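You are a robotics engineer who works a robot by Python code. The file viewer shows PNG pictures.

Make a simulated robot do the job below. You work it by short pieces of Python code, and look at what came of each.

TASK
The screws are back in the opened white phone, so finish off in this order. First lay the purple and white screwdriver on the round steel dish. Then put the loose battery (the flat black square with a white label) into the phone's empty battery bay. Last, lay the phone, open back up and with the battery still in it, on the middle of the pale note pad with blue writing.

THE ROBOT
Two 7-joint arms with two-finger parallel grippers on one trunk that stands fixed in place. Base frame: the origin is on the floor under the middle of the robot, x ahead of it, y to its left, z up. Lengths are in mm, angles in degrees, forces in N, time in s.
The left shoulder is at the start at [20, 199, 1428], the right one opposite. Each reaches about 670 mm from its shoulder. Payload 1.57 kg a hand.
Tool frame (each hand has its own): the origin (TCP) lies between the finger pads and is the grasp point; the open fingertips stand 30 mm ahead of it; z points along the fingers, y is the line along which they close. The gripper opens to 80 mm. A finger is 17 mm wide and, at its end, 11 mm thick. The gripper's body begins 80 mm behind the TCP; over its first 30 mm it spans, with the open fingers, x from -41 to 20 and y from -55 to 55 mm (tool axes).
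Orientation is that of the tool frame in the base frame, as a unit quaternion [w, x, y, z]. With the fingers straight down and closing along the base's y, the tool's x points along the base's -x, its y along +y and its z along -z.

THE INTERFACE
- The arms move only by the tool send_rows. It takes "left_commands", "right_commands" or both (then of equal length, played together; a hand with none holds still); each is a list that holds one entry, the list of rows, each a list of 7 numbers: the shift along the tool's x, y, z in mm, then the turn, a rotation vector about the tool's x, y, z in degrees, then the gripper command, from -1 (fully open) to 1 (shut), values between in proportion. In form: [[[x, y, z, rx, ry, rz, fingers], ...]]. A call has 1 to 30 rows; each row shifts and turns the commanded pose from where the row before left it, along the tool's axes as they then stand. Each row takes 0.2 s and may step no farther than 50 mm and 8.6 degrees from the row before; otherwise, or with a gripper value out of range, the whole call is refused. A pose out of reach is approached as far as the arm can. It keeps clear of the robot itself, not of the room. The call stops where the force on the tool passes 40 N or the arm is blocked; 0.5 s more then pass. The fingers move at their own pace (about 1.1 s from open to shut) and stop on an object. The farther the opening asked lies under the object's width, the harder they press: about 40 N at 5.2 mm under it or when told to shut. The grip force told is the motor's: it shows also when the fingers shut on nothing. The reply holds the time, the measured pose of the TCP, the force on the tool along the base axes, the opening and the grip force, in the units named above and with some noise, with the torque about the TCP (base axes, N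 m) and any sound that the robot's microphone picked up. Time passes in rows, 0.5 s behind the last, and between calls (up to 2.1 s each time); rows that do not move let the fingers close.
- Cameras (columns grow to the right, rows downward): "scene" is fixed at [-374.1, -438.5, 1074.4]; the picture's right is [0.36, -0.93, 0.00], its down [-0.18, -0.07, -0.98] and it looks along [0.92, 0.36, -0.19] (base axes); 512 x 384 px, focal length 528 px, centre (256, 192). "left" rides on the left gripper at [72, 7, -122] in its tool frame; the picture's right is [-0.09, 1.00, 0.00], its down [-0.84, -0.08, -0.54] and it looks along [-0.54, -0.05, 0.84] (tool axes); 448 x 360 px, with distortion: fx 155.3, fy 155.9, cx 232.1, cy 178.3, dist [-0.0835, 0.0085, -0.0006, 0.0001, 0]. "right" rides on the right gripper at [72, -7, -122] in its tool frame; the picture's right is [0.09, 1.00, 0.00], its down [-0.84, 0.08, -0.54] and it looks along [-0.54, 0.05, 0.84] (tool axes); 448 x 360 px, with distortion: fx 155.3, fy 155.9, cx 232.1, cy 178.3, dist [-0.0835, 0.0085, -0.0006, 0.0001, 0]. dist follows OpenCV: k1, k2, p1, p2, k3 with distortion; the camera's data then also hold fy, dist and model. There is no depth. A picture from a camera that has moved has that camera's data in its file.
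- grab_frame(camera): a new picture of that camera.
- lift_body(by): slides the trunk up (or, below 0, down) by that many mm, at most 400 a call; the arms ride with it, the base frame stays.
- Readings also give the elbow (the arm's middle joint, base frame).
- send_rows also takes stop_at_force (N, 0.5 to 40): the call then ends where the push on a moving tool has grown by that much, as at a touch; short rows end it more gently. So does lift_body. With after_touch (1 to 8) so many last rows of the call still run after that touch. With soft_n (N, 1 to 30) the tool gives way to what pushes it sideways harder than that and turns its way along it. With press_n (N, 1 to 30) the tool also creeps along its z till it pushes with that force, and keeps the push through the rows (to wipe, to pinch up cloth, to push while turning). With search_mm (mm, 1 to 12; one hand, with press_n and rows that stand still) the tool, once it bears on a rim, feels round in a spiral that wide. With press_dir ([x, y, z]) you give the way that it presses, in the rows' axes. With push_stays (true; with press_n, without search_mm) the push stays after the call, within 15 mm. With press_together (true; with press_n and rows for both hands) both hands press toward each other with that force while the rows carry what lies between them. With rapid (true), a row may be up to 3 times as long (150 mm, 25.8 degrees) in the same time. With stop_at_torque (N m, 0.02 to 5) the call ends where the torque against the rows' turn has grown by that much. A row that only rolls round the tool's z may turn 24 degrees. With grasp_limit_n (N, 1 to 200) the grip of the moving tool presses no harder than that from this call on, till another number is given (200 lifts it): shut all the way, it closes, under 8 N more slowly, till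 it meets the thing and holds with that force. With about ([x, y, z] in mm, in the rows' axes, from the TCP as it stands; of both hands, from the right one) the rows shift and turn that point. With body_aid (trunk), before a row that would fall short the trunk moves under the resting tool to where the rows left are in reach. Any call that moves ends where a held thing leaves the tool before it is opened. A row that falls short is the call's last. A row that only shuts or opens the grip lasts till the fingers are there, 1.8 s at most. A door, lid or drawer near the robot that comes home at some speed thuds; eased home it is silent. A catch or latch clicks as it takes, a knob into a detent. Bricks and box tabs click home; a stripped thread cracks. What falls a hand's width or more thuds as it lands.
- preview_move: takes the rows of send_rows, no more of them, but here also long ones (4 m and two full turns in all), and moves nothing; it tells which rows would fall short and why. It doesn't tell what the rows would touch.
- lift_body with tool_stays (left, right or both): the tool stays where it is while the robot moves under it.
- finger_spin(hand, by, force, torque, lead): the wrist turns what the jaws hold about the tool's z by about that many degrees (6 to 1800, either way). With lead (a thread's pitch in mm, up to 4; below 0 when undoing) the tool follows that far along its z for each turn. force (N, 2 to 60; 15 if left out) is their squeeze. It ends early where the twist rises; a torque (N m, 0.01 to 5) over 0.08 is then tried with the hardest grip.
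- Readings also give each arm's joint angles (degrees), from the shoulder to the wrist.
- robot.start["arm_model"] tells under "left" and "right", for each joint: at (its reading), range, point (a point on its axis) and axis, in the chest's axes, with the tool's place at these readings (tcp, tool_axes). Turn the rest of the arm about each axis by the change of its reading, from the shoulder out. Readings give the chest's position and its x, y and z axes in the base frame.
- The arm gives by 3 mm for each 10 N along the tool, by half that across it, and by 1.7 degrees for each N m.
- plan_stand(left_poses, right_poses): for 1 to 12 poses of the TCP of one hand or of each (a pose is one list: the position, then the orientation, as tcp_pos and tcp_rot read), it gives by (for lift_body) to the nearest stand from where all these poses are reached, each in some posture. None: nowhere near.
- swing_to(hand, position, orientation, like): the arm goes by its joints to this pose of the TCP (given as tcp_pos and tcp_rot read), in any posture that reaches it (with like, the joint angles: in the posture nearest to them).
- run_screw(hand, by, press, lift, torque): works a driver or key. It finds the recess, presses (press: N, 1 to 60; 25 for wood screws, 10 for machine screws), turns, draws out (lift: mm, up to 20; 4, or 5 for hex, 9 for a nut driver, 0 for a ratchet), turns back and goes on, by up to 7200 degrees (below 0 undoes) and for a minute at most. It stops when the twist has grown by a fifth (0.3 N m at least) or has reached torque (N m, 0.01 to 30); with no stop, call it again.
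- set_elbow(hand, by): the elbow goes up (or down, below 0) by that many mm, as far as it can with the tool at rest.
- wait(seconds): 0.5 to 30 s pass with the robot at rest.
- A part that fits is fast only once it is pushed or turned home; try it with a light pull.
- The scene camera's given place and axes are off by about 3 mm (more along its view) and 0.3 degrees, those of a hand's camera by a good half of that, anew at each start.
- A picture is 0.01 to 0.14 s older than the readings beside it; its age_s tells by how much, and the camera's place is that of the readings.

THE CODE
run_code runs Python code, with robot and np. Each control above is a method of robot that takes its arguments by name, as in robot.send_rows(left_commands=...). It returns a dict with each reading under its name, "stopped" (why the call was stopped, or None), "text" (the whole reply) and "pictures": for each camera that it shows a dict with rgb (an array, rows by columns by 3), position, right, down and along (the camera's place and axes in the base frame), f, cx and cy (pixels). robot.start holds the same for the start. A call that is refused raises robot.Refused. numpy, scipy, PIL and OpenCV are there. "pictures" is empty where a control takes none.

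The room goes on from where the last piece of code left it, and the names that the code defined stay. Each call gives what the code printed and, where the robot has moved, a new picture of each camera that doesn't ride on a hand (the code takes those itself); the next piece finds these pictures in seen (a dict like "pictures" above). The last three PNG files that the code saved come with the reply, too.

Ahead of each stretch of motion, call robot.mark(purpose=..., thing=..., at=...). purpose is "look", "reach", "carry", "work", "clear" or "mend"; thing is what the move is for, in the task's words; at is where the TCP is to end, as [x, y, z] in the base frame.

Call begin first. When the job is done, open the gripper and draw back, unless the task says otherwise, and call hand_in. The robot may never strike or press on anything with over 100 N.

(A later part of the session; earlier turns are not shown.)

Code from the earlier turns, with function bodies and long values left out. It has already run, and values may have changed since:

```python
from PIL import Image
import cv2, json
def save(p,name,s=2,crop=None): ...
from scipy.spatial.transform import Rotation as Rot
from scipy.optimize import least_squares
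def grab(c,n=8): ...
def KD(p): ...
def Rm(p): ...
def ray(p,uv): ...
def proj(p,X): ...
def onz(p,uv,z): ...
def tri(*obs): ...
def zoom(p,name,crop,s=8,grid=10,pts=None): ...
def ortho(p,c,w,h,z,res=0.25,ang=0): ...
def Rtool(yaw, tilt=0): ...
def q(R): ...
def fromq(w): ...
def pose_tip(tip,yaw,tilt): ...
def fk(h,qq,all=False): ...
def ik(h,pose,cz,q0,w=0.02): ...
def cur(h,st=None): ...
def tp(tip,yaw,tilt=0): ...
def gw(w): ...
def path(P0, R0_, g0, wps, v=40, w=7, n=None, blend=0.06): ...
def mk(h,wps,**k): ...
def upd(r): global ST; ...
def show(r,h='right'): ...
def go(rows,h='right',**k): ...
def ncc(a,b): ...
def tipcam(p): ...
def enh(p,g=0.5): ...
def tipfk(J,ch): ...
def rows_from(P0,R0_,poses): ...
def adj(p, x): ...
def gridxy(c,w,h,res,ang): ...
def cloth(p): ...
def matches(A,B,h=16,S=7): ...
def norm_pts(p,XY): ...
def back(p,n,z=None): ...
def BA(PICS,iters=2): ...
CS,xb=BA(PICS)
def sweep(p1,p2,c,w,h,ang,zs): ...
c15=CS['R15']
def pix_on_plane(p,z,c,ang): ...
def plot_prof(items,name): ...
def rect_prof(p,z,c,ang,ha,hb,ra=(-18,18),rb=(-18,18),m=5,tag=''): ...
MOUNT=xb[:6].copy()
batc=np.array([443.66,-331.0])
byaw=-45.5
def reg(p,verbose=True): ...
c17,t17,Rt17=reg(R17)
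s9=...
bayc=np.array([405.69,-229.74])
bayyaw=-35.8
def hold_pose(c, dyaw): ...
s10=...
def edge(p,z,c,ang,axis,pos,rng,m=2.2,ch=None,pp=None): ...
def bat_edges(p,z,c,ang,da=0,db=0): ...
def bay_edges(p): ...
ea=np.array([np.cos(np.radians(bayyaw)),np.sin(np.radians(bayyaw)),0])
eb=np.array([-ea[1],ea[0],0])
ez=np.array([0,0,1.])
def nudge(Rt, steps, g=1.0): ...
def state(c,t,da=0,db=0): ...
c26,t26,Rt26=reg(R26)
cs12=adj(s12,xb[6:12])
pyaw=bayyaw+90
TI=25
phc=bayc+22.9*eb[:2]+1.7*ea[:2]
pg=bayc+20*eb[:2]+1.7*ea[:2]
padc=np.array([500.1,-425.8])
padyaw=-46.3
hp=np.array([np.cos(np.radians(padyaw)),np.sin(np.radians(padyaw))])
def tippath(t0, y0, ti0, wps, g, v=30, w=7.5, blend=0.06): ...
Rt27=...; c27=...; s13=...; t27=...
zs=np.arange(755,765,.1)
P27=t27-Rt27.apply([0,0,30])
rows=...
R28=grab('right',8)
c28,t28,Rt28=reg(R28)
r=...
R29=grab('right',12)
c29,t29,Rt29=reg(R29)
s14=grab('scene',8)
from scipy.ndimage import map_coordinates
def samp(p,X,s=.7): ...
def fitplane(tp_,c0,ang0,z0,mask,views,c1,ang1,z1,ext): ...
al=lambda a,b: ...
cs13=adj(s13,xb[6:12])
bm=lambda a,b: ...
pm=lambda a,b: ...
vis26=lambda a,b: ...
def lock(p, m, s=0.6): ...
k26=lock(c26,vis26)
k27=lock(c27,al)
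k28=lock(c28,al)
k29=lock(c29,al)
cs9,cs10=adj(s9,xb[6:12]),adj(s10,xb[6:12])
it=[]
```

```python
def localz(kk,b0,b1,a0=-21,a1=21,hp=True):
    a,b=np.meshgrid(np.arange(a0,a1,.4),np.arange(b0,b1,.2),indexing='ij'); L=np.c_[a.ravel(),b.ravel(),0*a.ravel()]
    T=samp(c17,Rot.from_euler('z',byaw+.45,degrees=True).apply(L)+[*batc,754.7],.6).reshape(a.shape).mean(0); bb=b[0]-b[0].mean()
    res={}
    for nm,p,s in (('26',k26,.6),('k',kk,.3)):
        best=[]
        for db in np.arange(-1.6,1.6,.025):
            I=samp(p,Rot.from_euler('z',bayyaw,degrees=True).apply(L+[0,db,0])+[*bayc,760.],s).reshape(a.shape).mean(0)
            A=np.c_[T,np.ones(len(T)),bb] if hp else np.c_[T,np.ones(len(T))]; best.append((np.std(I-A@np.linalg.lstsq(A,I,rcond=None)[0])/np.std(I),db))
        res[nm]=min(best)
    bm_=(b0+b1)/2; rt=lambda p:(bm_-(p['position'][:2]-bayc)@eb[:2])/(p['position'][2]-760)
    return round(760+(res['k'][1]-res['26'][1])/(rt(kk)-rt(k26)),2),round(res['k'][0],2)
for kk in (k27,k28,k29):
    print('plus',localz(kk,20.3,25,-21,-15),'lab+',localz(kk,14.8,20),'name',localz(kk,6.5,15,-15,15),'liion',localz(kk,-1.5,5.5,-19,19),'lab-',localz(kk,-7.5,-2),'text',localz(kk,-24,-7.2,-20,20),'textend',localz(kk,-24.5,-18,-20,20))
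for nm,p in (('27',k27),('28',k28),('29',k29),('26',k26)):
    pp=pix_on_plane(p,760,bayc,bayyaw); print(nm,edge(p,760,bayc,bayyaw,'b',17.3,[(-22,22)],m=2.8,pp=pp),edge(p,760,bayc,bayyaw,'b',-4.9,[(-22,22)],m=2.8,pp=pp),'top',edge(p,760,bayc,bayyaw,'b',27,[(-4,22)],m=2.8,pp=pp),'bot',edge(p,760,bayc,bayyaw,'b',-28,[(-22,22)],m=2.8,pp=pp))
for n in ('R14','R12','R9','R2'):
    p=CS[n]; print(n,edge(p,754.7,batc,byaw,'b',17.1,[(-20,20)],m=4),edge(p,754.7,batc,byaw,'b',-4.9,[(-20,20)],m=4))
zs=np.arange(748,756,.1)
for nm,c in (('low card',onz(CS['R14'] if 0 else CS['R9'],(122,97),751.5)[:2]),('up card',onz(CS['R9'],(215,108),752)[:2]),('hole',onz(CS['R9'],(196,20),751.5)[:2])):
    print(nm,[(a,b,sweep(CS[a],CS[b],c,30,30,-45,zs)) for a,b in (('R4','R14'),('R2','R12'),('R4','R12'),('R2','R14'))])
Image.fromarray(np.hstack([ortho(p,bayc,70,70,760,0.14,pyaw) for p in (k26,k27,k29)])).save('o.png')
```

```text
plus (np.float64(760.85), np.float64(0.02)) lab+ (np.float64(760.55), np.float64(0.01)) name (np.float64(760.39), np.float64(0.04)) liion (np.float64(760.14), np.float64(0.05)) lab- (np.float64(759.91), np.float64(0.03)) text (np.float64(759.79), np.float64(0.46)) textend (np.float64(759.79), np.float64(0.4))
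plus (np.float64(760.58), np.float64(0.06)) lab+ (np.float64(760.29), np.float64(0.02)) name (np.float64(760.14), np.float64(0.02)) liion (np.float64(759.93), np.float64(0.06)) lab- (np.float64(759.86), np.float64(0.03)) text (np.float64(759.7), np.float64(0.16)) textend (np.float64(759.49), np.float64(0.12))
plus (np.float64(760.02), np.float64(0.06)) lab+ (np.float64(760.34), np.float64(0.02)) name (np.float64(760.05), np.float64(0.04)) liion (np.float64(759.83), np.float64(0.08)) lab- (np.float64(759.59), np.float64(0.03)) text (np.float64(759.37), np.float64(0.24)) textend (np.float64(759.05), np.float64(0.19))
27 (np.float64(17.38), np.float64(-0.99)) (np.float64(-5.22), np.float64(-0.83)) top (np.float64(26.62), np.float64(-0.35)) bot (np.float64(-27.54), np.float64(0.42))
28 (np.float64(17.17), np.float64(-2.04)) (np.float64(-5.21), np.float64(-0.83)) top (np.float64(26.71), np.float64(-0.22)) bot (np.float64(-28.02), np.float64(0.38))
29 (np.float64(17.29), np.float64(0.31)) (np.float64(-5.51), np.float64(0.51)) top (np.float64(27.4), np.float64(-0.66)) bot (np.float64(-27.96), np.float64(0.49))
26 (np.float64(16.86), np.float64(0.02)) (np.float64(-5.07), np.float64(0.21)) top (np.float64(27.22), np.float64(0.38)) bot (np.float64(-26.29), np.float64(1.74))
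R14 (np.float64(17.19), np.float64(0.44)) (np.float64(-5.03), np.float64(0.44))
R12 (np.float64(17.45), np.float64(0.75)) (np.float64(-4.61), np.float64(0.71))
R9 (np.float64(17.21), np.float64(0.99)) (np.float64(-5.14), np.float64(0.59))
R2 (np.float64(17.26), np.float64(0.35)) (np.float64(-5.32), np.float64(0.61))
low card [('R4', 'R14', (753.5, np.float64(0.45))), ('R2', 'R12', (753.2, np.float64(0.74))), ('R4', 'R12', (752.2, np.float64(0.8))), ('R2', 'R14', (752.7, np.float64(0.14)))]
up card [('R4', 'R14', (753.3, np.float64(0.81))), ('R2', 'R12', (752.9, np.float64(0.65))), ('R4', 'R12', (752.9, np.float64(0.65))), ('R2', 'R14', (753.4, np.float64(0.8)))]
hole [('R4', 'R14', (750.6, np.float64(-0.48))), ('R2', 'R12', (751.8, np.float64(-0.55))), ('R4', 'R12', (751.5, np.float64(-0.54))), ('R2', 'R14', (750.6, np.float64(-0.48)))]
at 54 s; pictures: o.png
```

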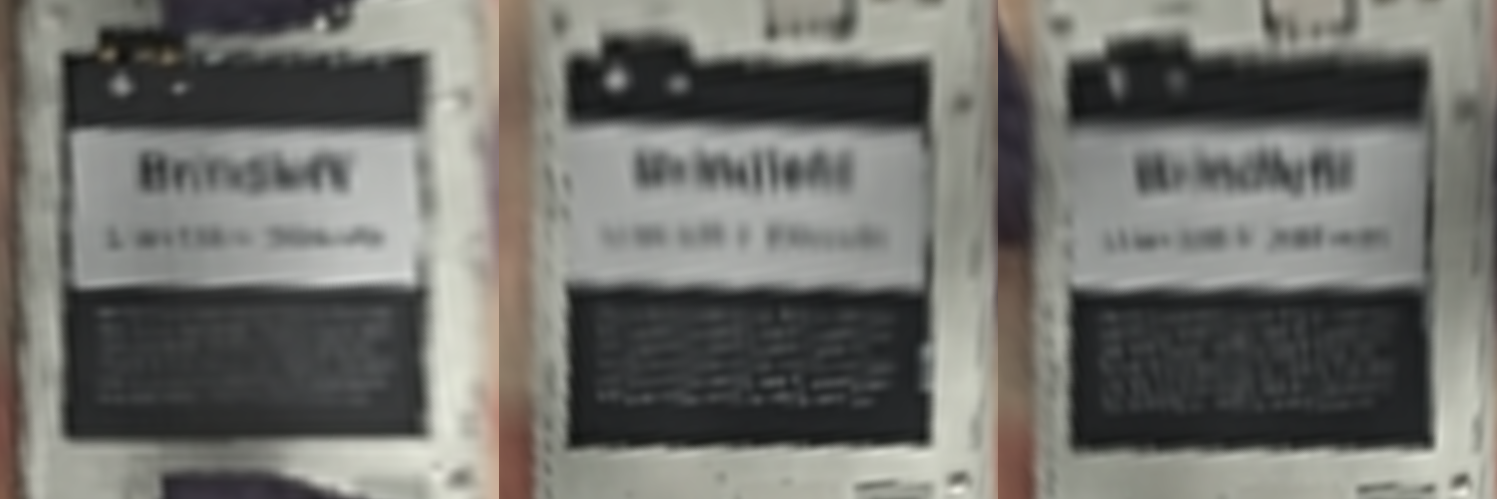

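```python
pp_=bayc+26.5*eb[:2]-3*ea[:2]; g76=round(gw(76),4)
robot.mark(purpose='mend',thing='battery in the bay',at=[float(x) for x in tp((*pp_,769),pyaw,TI)[0]])
P29=t29-Rt29.apply([0,0,30])
ps=[(*tp((*t29[:2],760),pyaw,TI),g76),(*tp((*(t29[:2]*.7+pp_*.3),767),pyaw,TI),g76),(*tp((*(t29[:2]*.2+pp_*.8),770),pyaw,TI),g76),(*tp((*pp_,770),pyaw,TI),1.)]
rows=[[0,0,0,0,0,0,g76]]+rows_from(P29,Rt29,ps)+[[0,0,0,0,0,0,1.]]
r=go(rows); R30=grab('right',8); c30,t30,Rt30=reg(R30); s15=grab('scene',6)
print('tip in bay axes',(t30[:2]-bayc)@ea[:2],(t30[:2]-bayc)@eb[:2])
Image.fromarray(ortho(c30,phc,130,170,759,0.16667,pyaw)).save('o.png'); zoom(s15,'s.png',(255,250,355,315),14)
```

```text
t 56.6 stop: None | tip [ 418.9 -210.3  768.5] yaw 54.4 z [ 0.25   0.342 -0.906] F [0.4, 0.3, 0.3] T [0.0, -0.01, -0.02] w 52.5 gf 0.1 J [47.3, 51.6, -52.3, 88.0, 76.6, -68.5, -29.0] chest [-0.1, -0.2, 1094.7]
   > right joints allow a turn about the tool's z of: [260.0, -140.0]
reg n 90 rms 0.33 [ 1.12  1.13  2.61 -0.31 -0.1   0.1 ] tip [ 418.27 -206.65  769.37] yaw 54.39 [ 0.2526  0.3465 -0.9034]
tip in bay axes -3.298493047560114 26.08392796443504
at 59 s; pictures: scene, o.png, s.png
```

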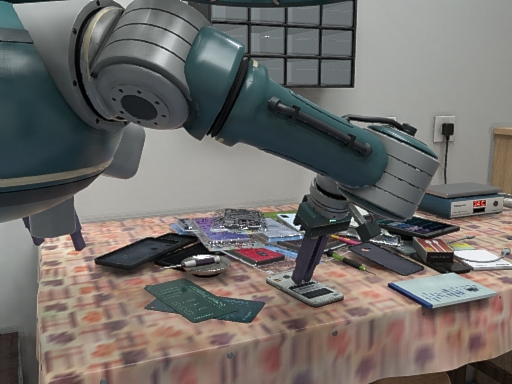

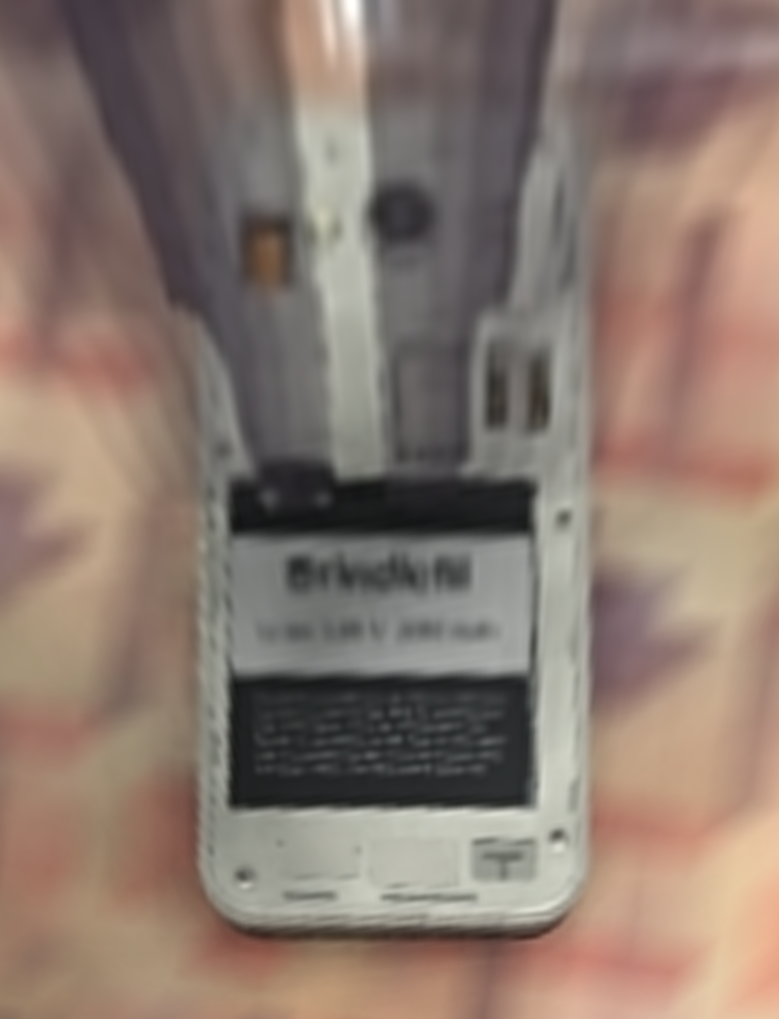

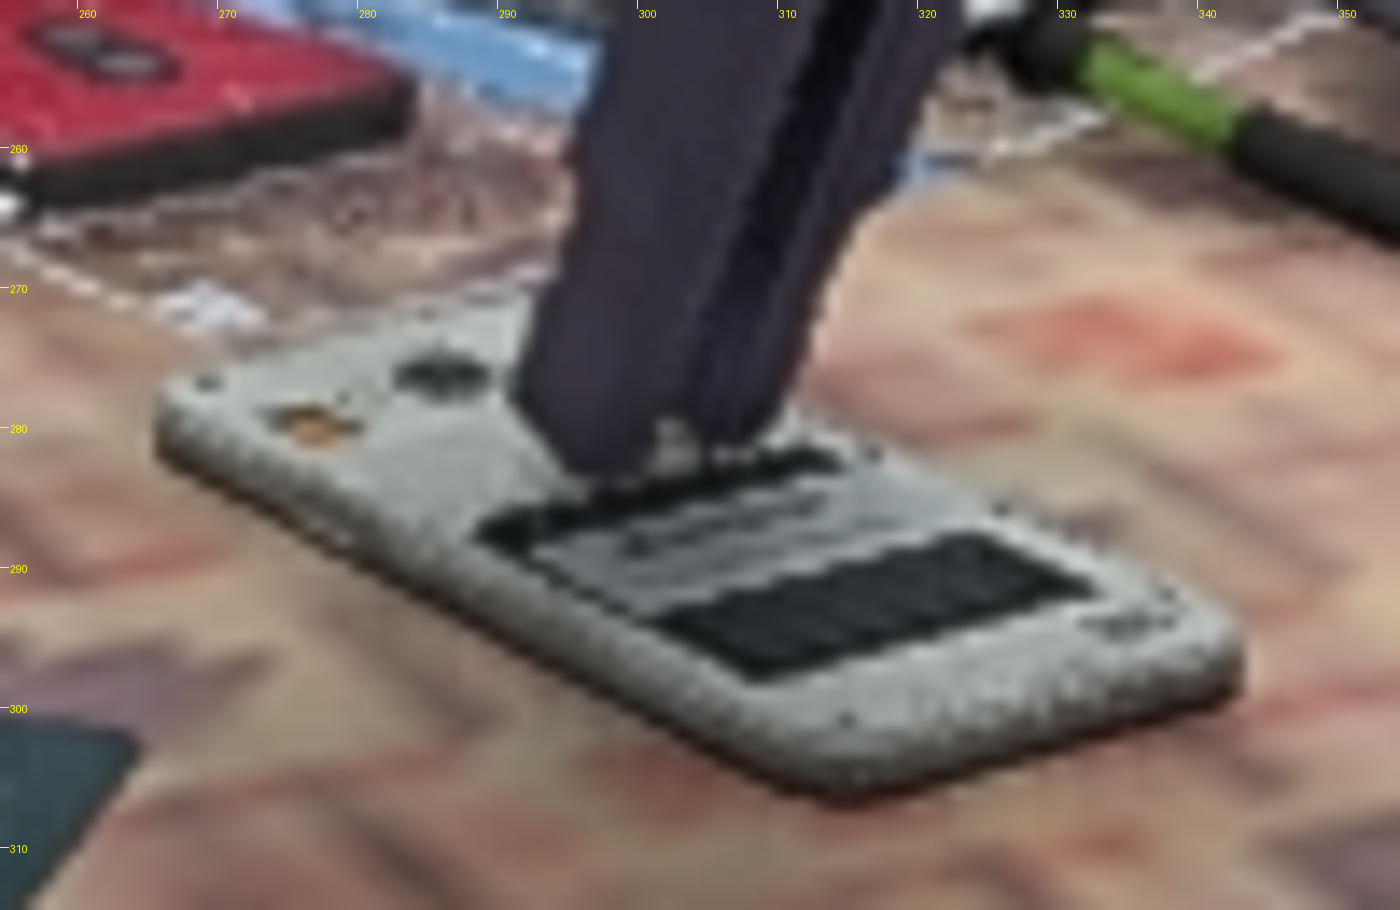

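```python
robot.mark(purpose='work',thing='battery in the bay',at=[float(x) for x in tp((*pp_,763),pyaw,TI)[0]])
rows=nudge(Rt30,[(0,0,-2.5),(0,0,-1.5)]+[(0,-.3,-1)]*7)
r=go(rows,stop_at_force=8); R31=grab('right',12); c31,t31,Rt31=reg(R31); s16=grab('scene',8)
print('tip in bay axes',(t31[:2]-bayc)@ea[:2],(t31[:2]-bayc)@eb[:2])
k31=lock(c31,lambda a,b:(b<0))
print('name',localz(k31,6.5,14,-15,15),'liion',localz(k31,-1.5,5.5,-19,19),'lab-',localz(k31,-7.5,-2),'text',localz(k31,-24,-7.2,-20,20),'textend',localz(k31,-24.5,-18,-20,20))
Image.fromarray(np.hstack([ortho(p,bayc,80,100,759,0.14,pyaw) for p in (k29,k31)])).save('o.png'); zoom(s16,'s.png',(255,250,355,315),14)
```

```text
t 61.5 stop: stopped in row 9 (right hand): the force on the tool changed by as much as was asked; the commanded pose now lies on the row's line, as far along as the tool got | tip [ 418.1 -210.1  762.6] yaw 54.6 z [ 0.249  0.346 -0.904] F [-0.9, 0.3, 0.2] T [0.0, 0.01, 0.01] w 0.0 gf 0.1 J [46.1, 51.4, -52.2, 87.2, 76.6, -67.2, -30.0] chest [0.0, -0.2, 1094.6]
   > right joints allow a turn about the tool's z of: [260.0, -140.0]
   > stopped in row 9 (right hand): the force on the tool changed by as much as was asked; the commanded pose now lies on the row's line, as far along as the tool got
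reg n 123 rms 0.37 [ 1.19  0.66  2.25 -0.38 -0.01  0.14] tip [ 417.57 -207.21  762.69] yaw 54.51 [ 0.2533  0.3522 -0.901 ]
tip in bay axes -3.5490759915245635 25.221534657628464
lock [-0.09 -0.01 -0.02]
name (np.float64(758.95), np.float64(0.01)) liion (np.float64(758.92), np.float64(0.05)) lab- (np.float64(758.8), np.float64(0.03)) text (np.float64(758.95), np.float64(0.53)) textend (np.float64(758.91), np.float64(0.46))
at 61 s; pictures: scene, o.png, s.png
```

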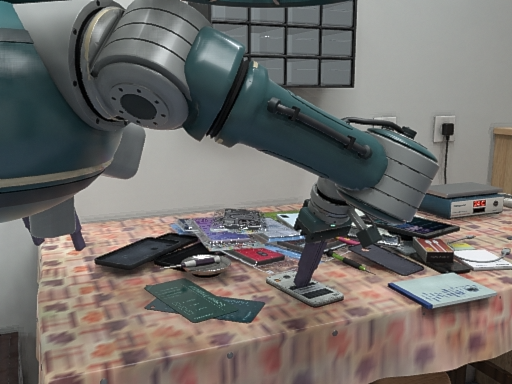

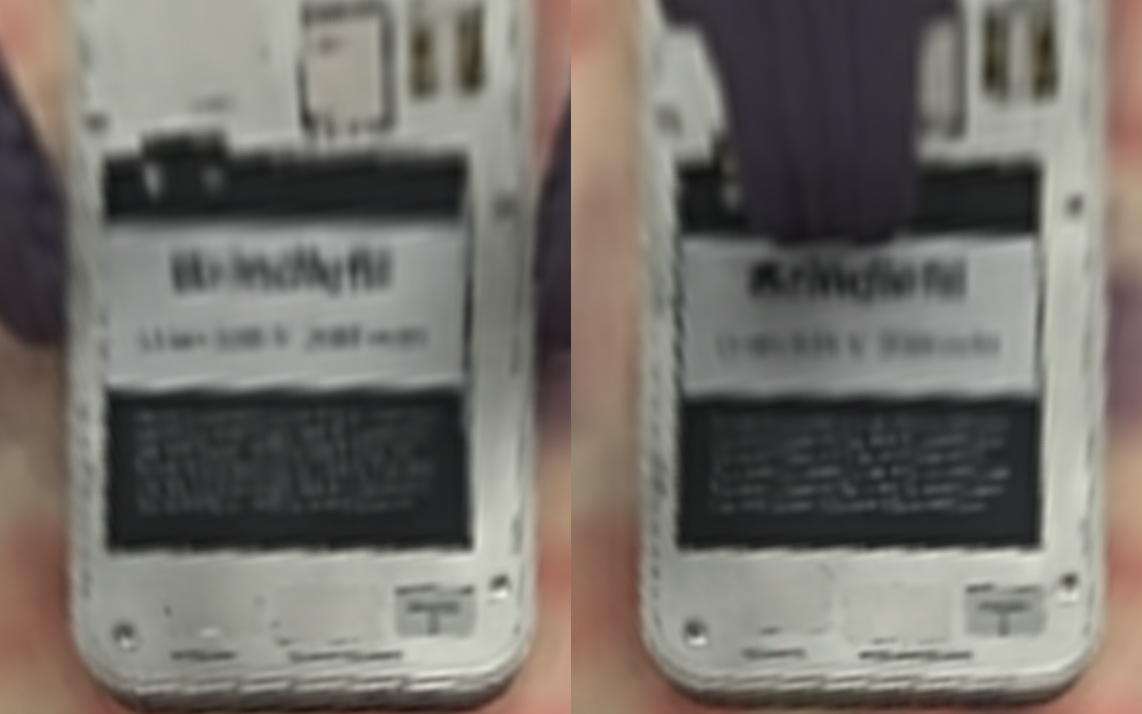

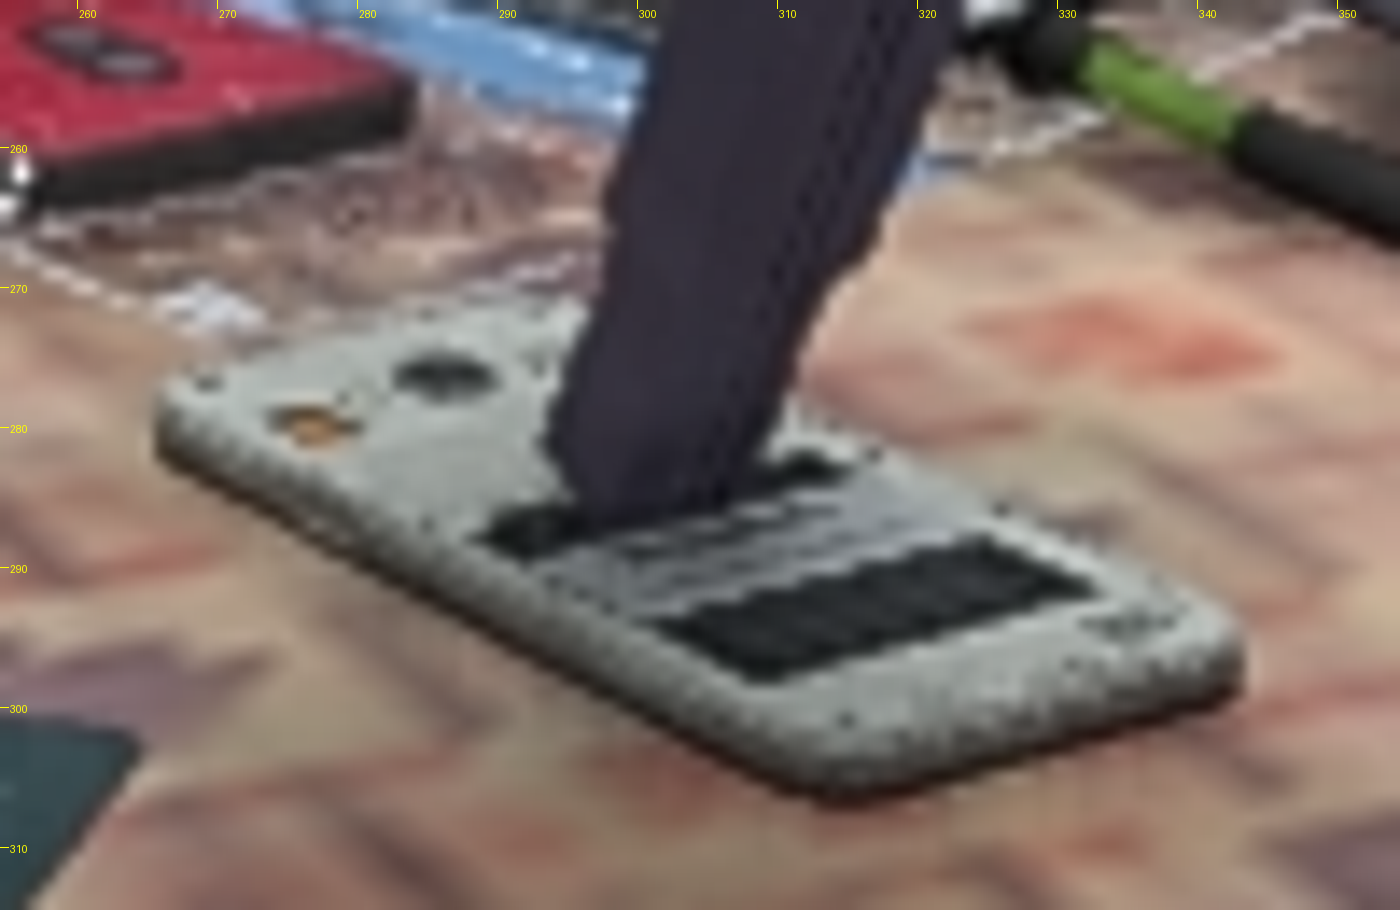

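```python
robot.mark(purpose='reach',thing='white phone',at=[float(x) for x in tp((*pg,754),pyaw,TI)[0]])
P31=t31-Rt31.apply([0,0,30])
ps=[(*tp((*t31[:2],767),pyaw,TI),1.),(*tp((*(t31[:2]*.3+pg*.7),770),pyaw,TI),1.),(*tp((*pg,770),pyaw,TI),1.)]
rows=rows_from(P31,Rt31,ps)+[[0,0,0,0,0,0,-1.]]
r=go(rows); R32=grab('right',12); c32,t32,Rt32=reg(R32); k32=lock(c32,al)
print('plus',localz(k32,20.3,25,-21,-15),'lab+',localz(k32,14.8,20),'name',localz(k32,6.5,15,-15,15),'liion',localz(k32,-1.5,5.5,-19,19),'lab-',localz(k32,-7.5,-2))
print('tip in bay axes',(t32[:2]-bayc)@ea[:2],(t32[:2]-bayc)@eb[:2])
Image.fromarray(ortho(c32,phc,130,170,759,0.16667,pyaw)).save('o.png')
```

```text
t 63.5 stop: None | tip [ 419.6 -218.1  769. ] yaw 54.0 z [ 0.241  0.332 -0.912] F [0.1, 0.1, 0.2] T [0.02, 0.03, 0.02] w 79.7 gf 0.0 J [47.7, 51.6, -52.0, 86.3, 77.0, -69.5, -30.0] chest [-0.1, -0.2, 1094.7]
   > right joints allow a turn about the tool's z of: [270.0, -140.0]
reg n 54 rms 0.41 [ 2.74  0.25  1.61 -0.2   0.08  0.08] tip [ 419.44 -215.39  769.68] yaw 54.01 [ 0.2438  0.3347 -0.9102]
lock [-0.59 -0.    0.26]
plus (np.float64(761.47), np.float64(0.04)) lab+ (np.float64(758.76), np.float64(0.01)) name (np.float64(758.82), np.float64(0.04)) liion (np.float64(758.8), np.float64(0.03)) lab- (np.float64(758.79), np.float64(0.03))
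tip in bay axes 2.7634837493807782 19.682223177687813
at 64 s; pictures: scene, o.png
```

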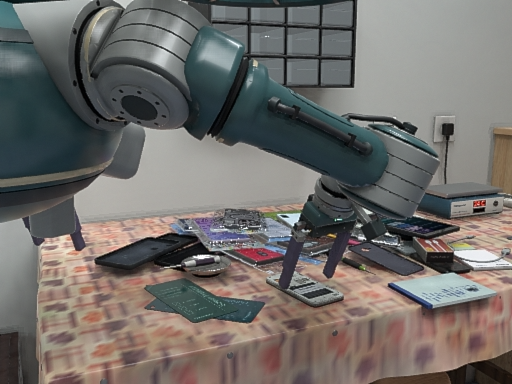

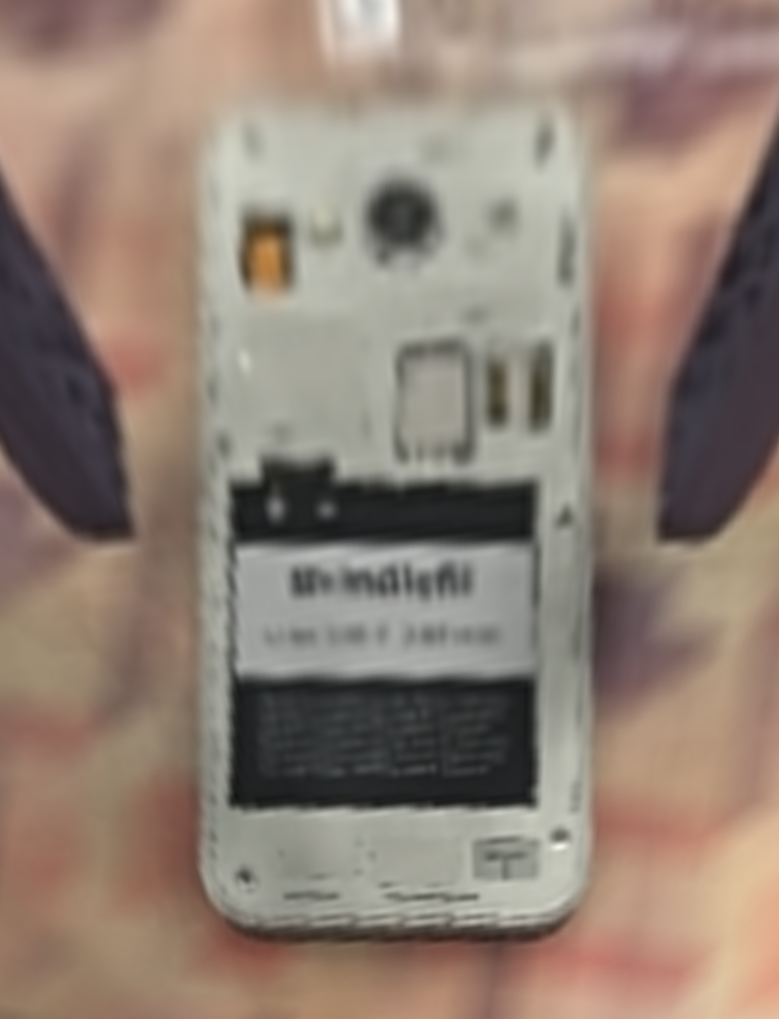

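```python
rows=nudge(Rt32,[(0,.2,-4),(0,.2,-5),(0,.1,-3),(0,0,-1.5)]+[(0,0,-1)]*6,g=-1.)
r=go(rows,stop_at_force=3)
if r['stopped'] and (cur('right')[0]+cur('right')[1].apply([0,0,30]))[2]<755.5:
    r=go([[0,0,0,0,0,0,1.]],grasp_limit_n=16)
R33=grab('right',12); c33,t33,Rt33=reg(R33); s17=grab('scene',8); k33=lock(c33,al)
print('tip in bay axes',(t33[:2]-bayc)@ea[:2],(t33[:2]-bayc)@eb[:2])
Image.fromarray(ortho(c33,phc,130,170,759,0.16667,pyaw)).save('o.png'); zoom(s17,'s.png',(255,250,355,315),14)
```

```text
t 65.7 stop: stopped in row 9 (right hand): the force on the tool changed by as much as was asked; the commanded pose now lies on the row's line, as far along as the tool got | tip [ 419.4 -217.4  753.6] yaw 54.0 z [ 0.241  0.332 -0.912] F [0.9, 0.4, 0.4] T [0.02, 0.02, 0.0] w 79.7 gf 0.2 J [46.3, 50.3, -52.5, 84.2, 76.1, -67.5, -31.3] chest [-0.1, -0.2, 1094.6]
   > right joints allow a turn about the tool's z of: [210.0, -140.0]
   > stopped in row 9 (right hand): the force on the tool changed by as much as was asked; the commanded pose now lies on the row's line, as far along as the tool got
t 67.1 stop: None | tip [ 419.2 -217.4  753.6] yaw 54.0 z [ 0.241  0.332 -0.912] F [0.0, -0.1, -1.4] T [-0.03, 0.01, 0.01] w 65.4 gf 15.4 J [46.3, 50.3, -52.5, 84.2, 76.2, -67.5, -31.4] chest [-0.1, -0.2, 1094.7]
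   > right joints allow a turn about the tool's z of: [210.0, -140.0]
reg n 47 rms 0.43 [ 1.62  0.3   2.16 -0.24  0.06  0.06] tip [ 420.04 -214.33  754.59] yaw 54.08 [ 0.2417  0.3355 -0.9105]
lock [-0.73  0.    0.27]
tip in bay axes 2.619858458955504 20.891608310429366
at 67 s; pictures: scene, o.png, s.png
```

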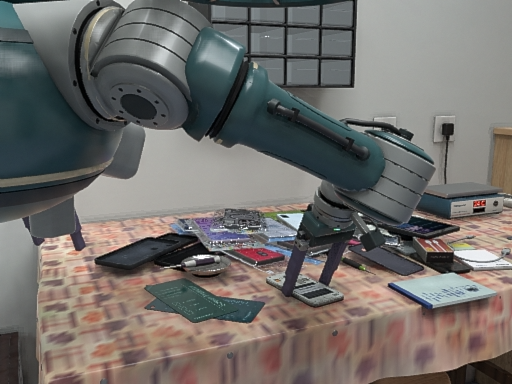

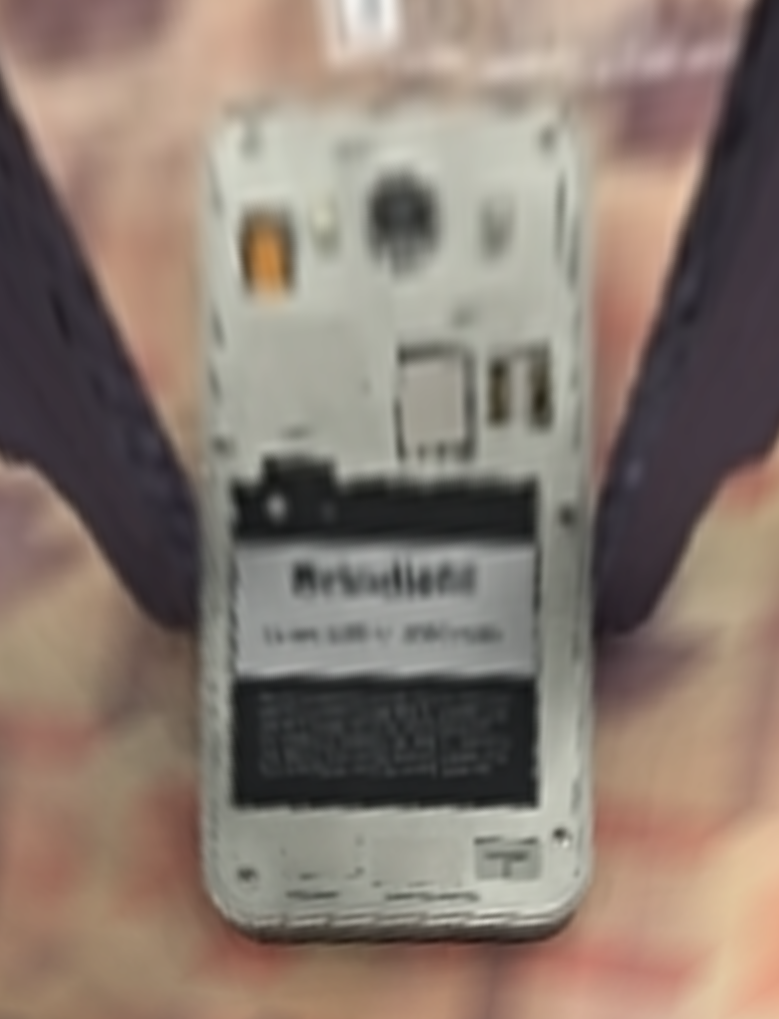

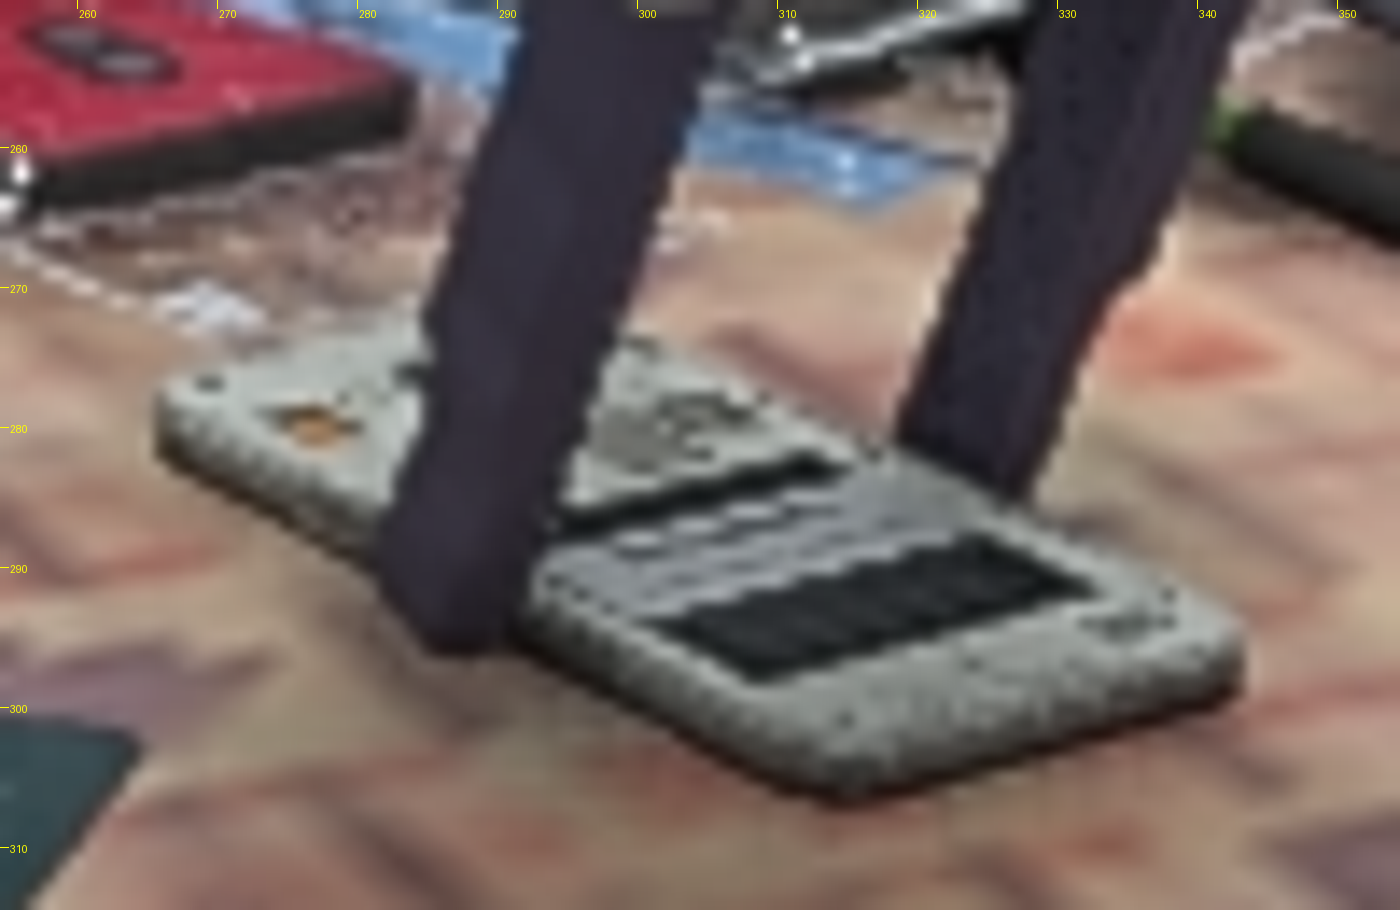

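```python
P33=t33-Rt33.apply([0,0,30]); pc0=np.array([*(phc+[0.6,-0.1]),750.6]); pyaw0=pyaw-0.27
def ph_pose(c,yaw):
    Rz=Rot.from_euler('z',yaw-pyaw0,degrees=True); return np.array(c)+Rz.apply(P33-pc0),Rz*Rt33
robot.mark(purpose='carry',thing='white phone',at=[float(x) for x in ph_pose((*padc,756.7),padyaw)[0]])
ps1=[(*ph_pose((pc0[0],pc0[1]+dy,z),pyaw0),1.) for dy,z in ((0,754),(0,762),(-1,771),(-3,778))]
r=go(rows_from(P33,Rt33,ps1)); R34=grab('right',6); s18=grab('scene',6)
Image.fromarray(np.hstack([np.array(Image.fromarray(p['rgb']).crop((165,75,300,225)).resize((675,750),Image.BICUBIC)) for p in (R33,R34)])).save('a.png'); zoom(s18,'s.png',(255,235,355,315),12)
```

```text
t 68.3 stop: None | tip [ 418.9 -220.   780. ] yaw 54.0 z [ 0.241  0.332 -0.912] F [-0.7, 0.3, -1.0] T [-0.01, 0.04, 0.02] w 65.5 gf 15.4 J [48.8, 52.1, -51.2, 87.2, 77.5, -71.4, -29.5] chest [-0.1, -0.1, 1094.7]
   > right joints allow a turn about the tool's z of: [270.0, -140.0]
at 68 s; pictures: scene, a.png, s.png
```

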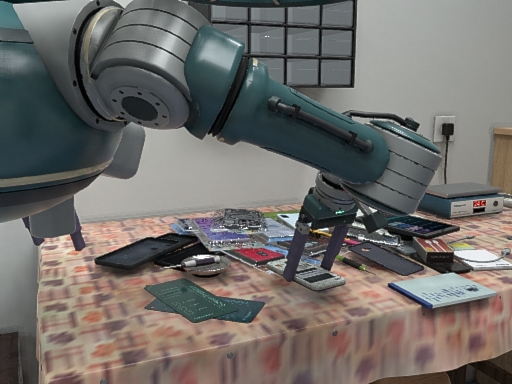

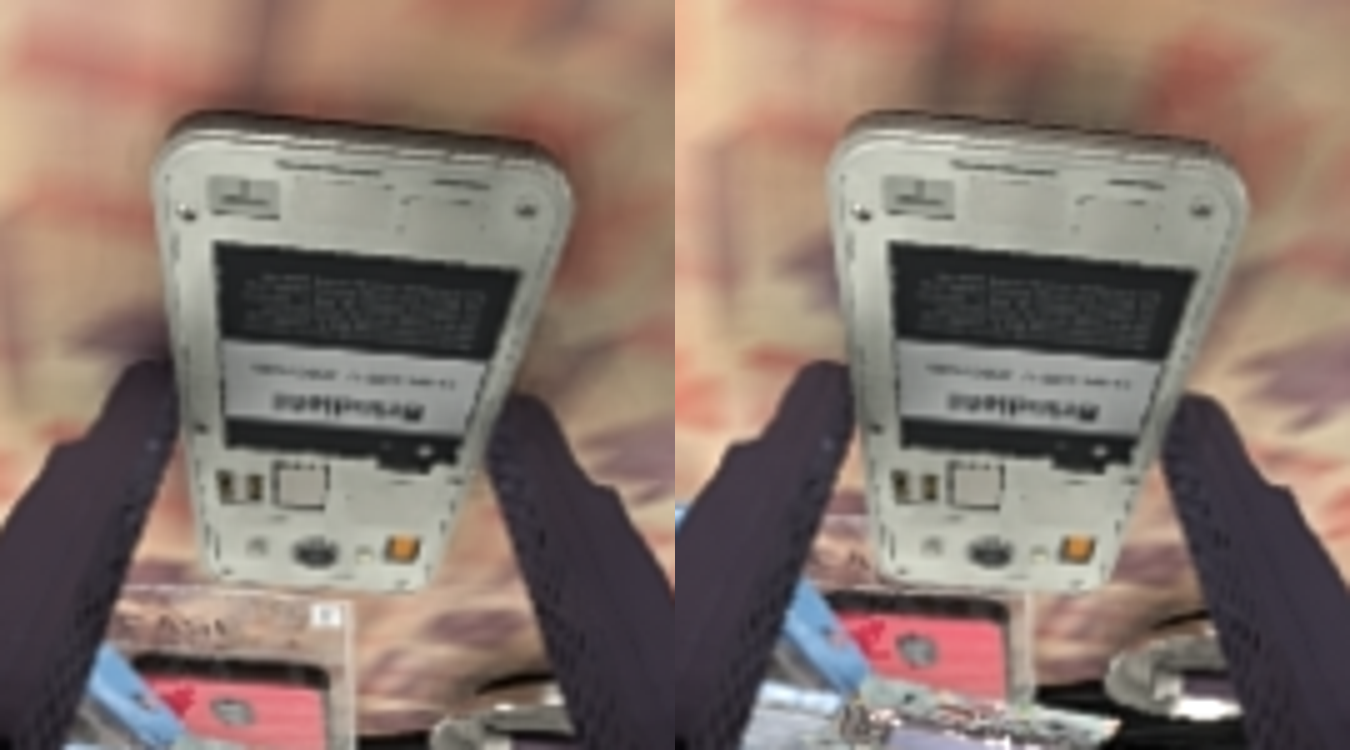

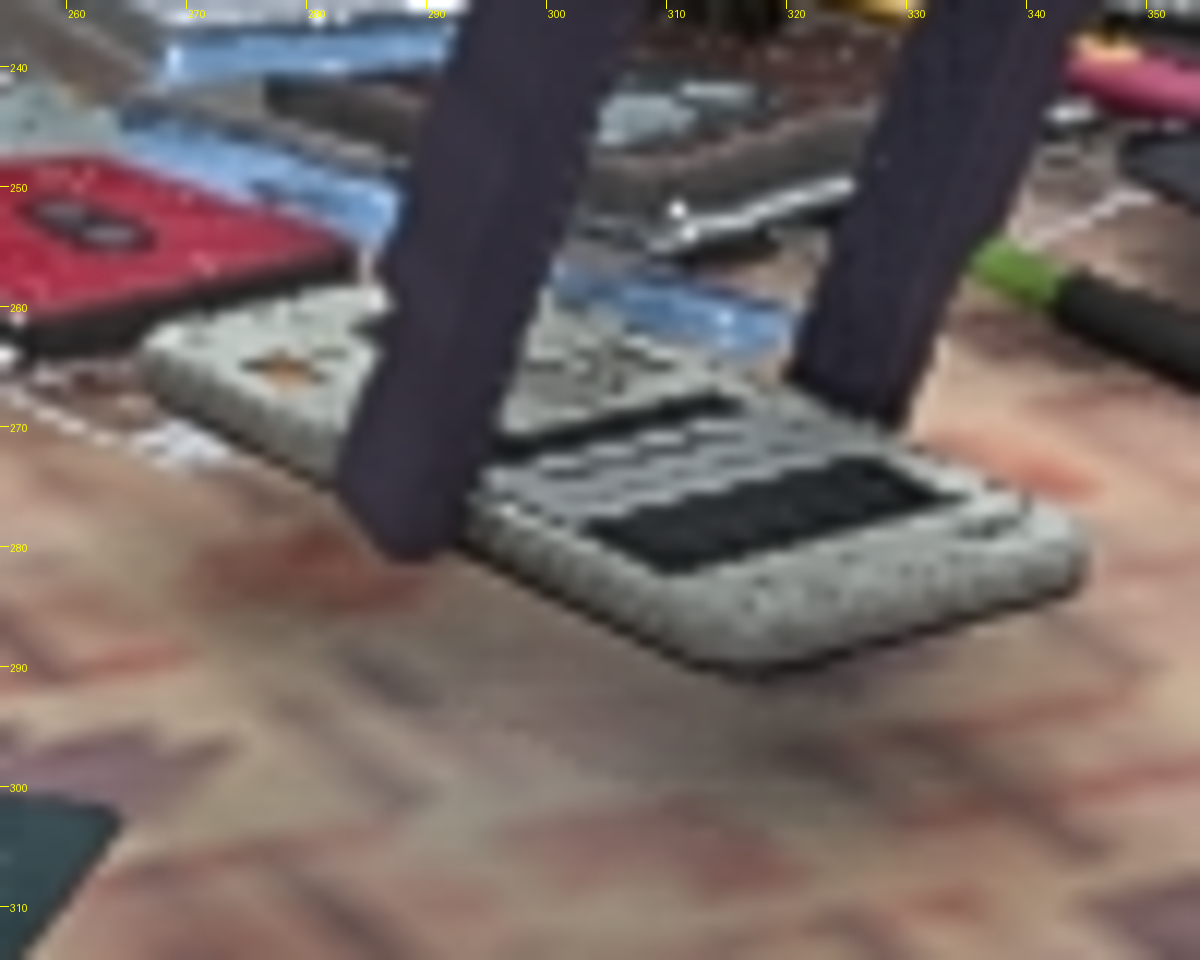

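```python
c_start=np.array([pc0[0],pc0[1]-3,778.]); n=16
sp=np.minimum(1,np.minimum(np.arange(n)+.8,n-np.arange(n)-.4)/2.2); f=np.cumsum(sp)/sp.sum()
fy=np.minimum(1,f/0.97)
ps2=[]
for a,ay in zip(f,fy):
    xy=c_start[:2]*(1-a)+padc*a+np.array([-8,-3])*np.sin(np.pi*a); z=778+7*np.sin(np.pi*min(1,a*1.15))-12*np.clip((a-.8)/.2,0,1)**1.5
    ps2.append((*ph_pose((*xy,z),pyaw0+(padyaw-pyaw0)*ay),1.))
rows=rows_from(*ps1[-1][:2],ps2); print(np.abs(np.linalg.norm(np.array(rows)[:,3:6],axis=1)).max())
pv=robot.preview_move(right_commands=[rows+nudge(ps2[-1][1],[(0,0,-13)])])['text']; print(pv)
if 'every row' in pv:
    r=go(rows); robot.grab_frame(camera='right'); R35=grab('right',8); s19=grab('scene',8); c35=adj(R35,MOUNT); cs19=adj(s19,xb[6:12]); print(tipcam(R35)[0],ps2[-1][0]+ps2[-1][1].apply([0,0,30]))
    ims=[]
    for p,z in ((c35,756.7),(c35,774),(cs19,756.7),(cs19,774)):
        im=ortho(p,padc,130,170,z,0.33333,padyaw).copy(); cv2.drawMarker(im,(195,255),(255,0,0)); ims.append(im)
    Image.fromarray(np.hstack(ims)).save('o.png'); zoom(s19,'s.png',(375,235,512,325),10)
```

```text
7.28608247422681
every row is in reach
t 72.0 stop: None | tip [ 498.6 -427.2  769.6] yaw -45.9 z [ 0.286 -0.301 -0.91 ] F [0.3, 0.0, -1.1] T [0.04, 0.01, -0.03] w 65.5 gf 15.3 J [62.0, 34.7, -47.2, 39.1, 38.6, -69.7, 45.8] chest [-0.2, -0.1, 1094.7]
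   > right joints allow a turn about the tool's z of: [130.0, -220.0]
[ 497.66154553 -426.07408473  770.2451328 ] [ 498.24855556 -424.42049281  769.98951254]
at 72 s; pictures: scene, o.png, s.png
```

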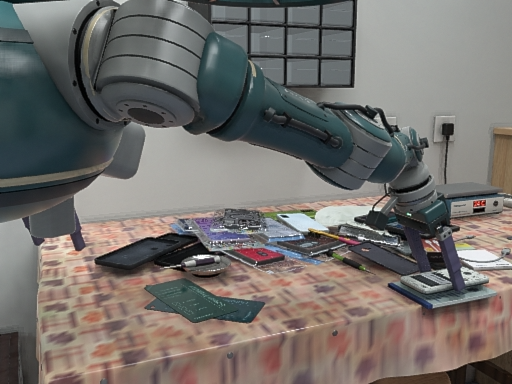

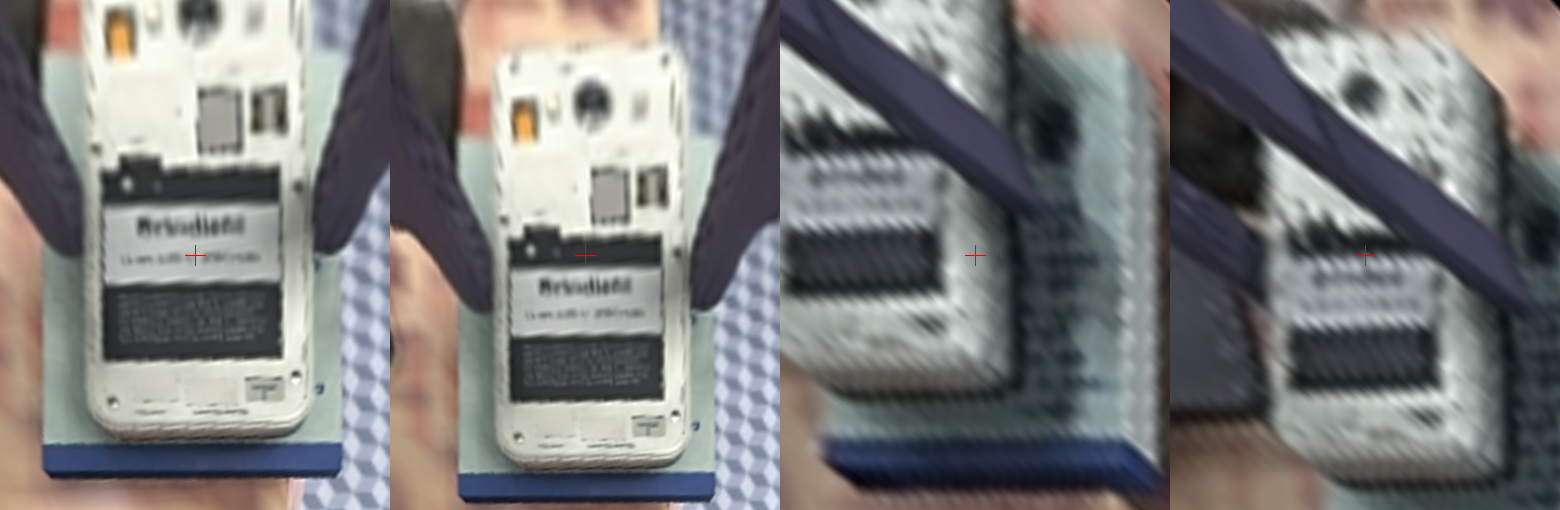

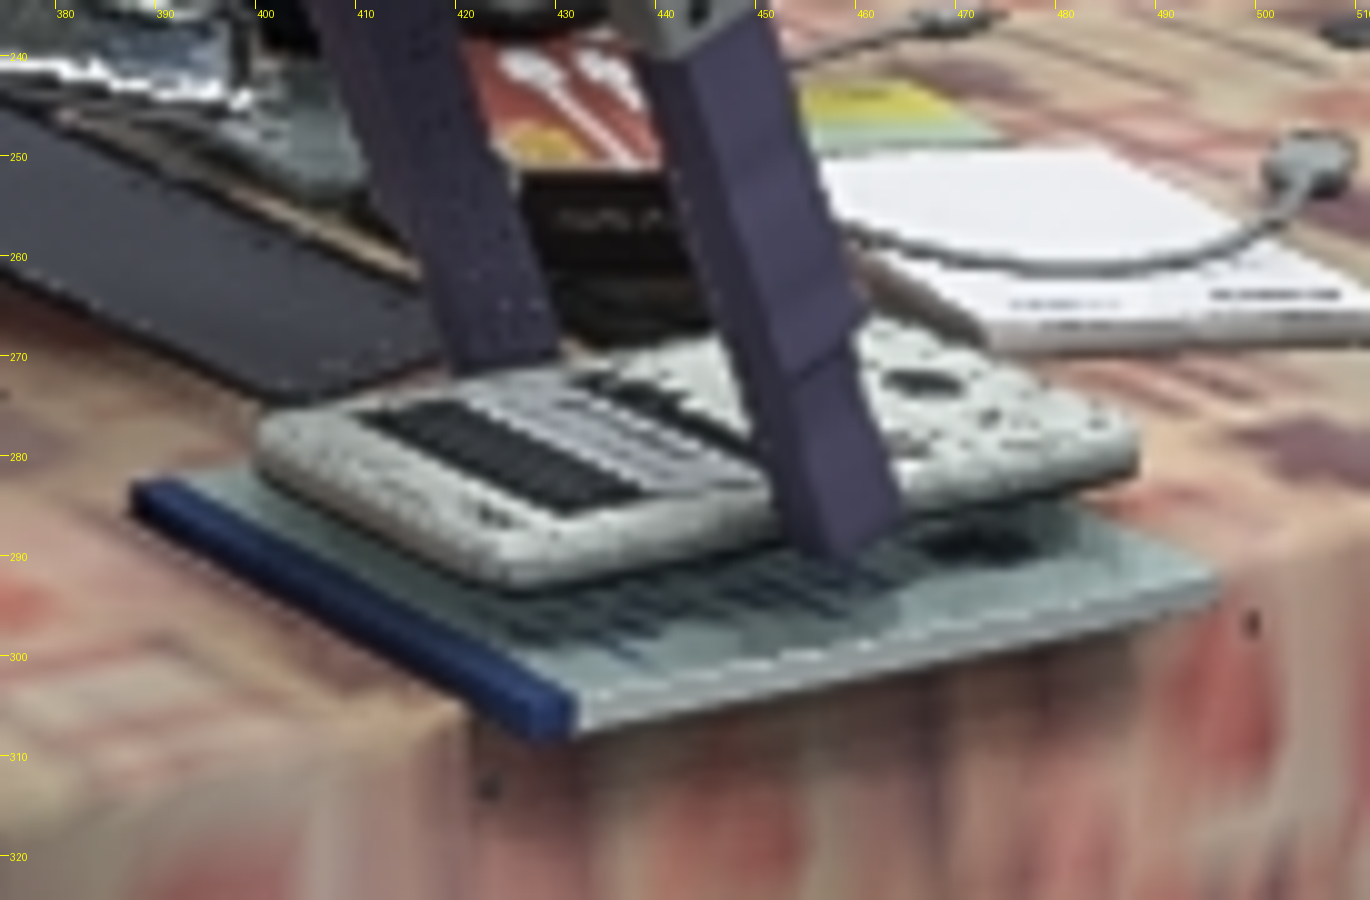

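```python
hp3=np.r_[hp,0]; lp3=np.array([-hp[1],hp[0],0]); Rn=cur('right')[1]
steps=[(-1.8,1.9,-2.5),(-1.2,1.3,-2.5),(0,0,-2),(0,0,-1.5)]+[(0,0,-1)]*6
rows=[[*map(float,Rn.inv().apply(a*hp3+b*lp3+z*ez)),0,0,0,1.] for a,b,z in steps]
r=go(rows,stop_at_force=2.5); R36=grab('right',8); s20=grab('scene',8); c36=adj(R36,MOUNT); cs20=adj(s20,xb[6:12])
ims=[]
for p,z in ((c36,756.7),(c36,764.9),(cs20,756.7),(cs20,764.9)):
    im=ortho(p,padc,130,170,z,0.33333,padyaw).copy(); cv2.drawMarker(im,(195,255),(255,0,0)); ims.append(im)
Image.fromarray(np.hstack(ims)).save('o.png'); zoom(s20,'s.png',(375,235,512,325),10)
```

```text
t 74.2 stop: stopped in row 9 (right hand): the force on the tool changed by as much as was asked; the commanded pose now lies on the row's line, as far along as the tool got | tip [ 497.4 -423.3  758.8] yaw -45.8 z [ 0.289 -0.296 -0.91 ] F [0.2, -0.3, 0.0] T [0.01, 0.0, -0.02] w 65.5 gf 15.6 J [61.0, 33.8, -47.2, 38.0, 38.3, -68.2, 46.3] chest [0.0, -0.2, 1094.6]
   > right joints allow a turn about the tool's z of: [130.0, -220.0]
   > stopped in row 9 (right hand): the force on the tool changed by as much as was asked; the commanded pose now lies on the row's line, as far along as the tool got
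at 74 s; pictures: scene, o.png, s.png
```

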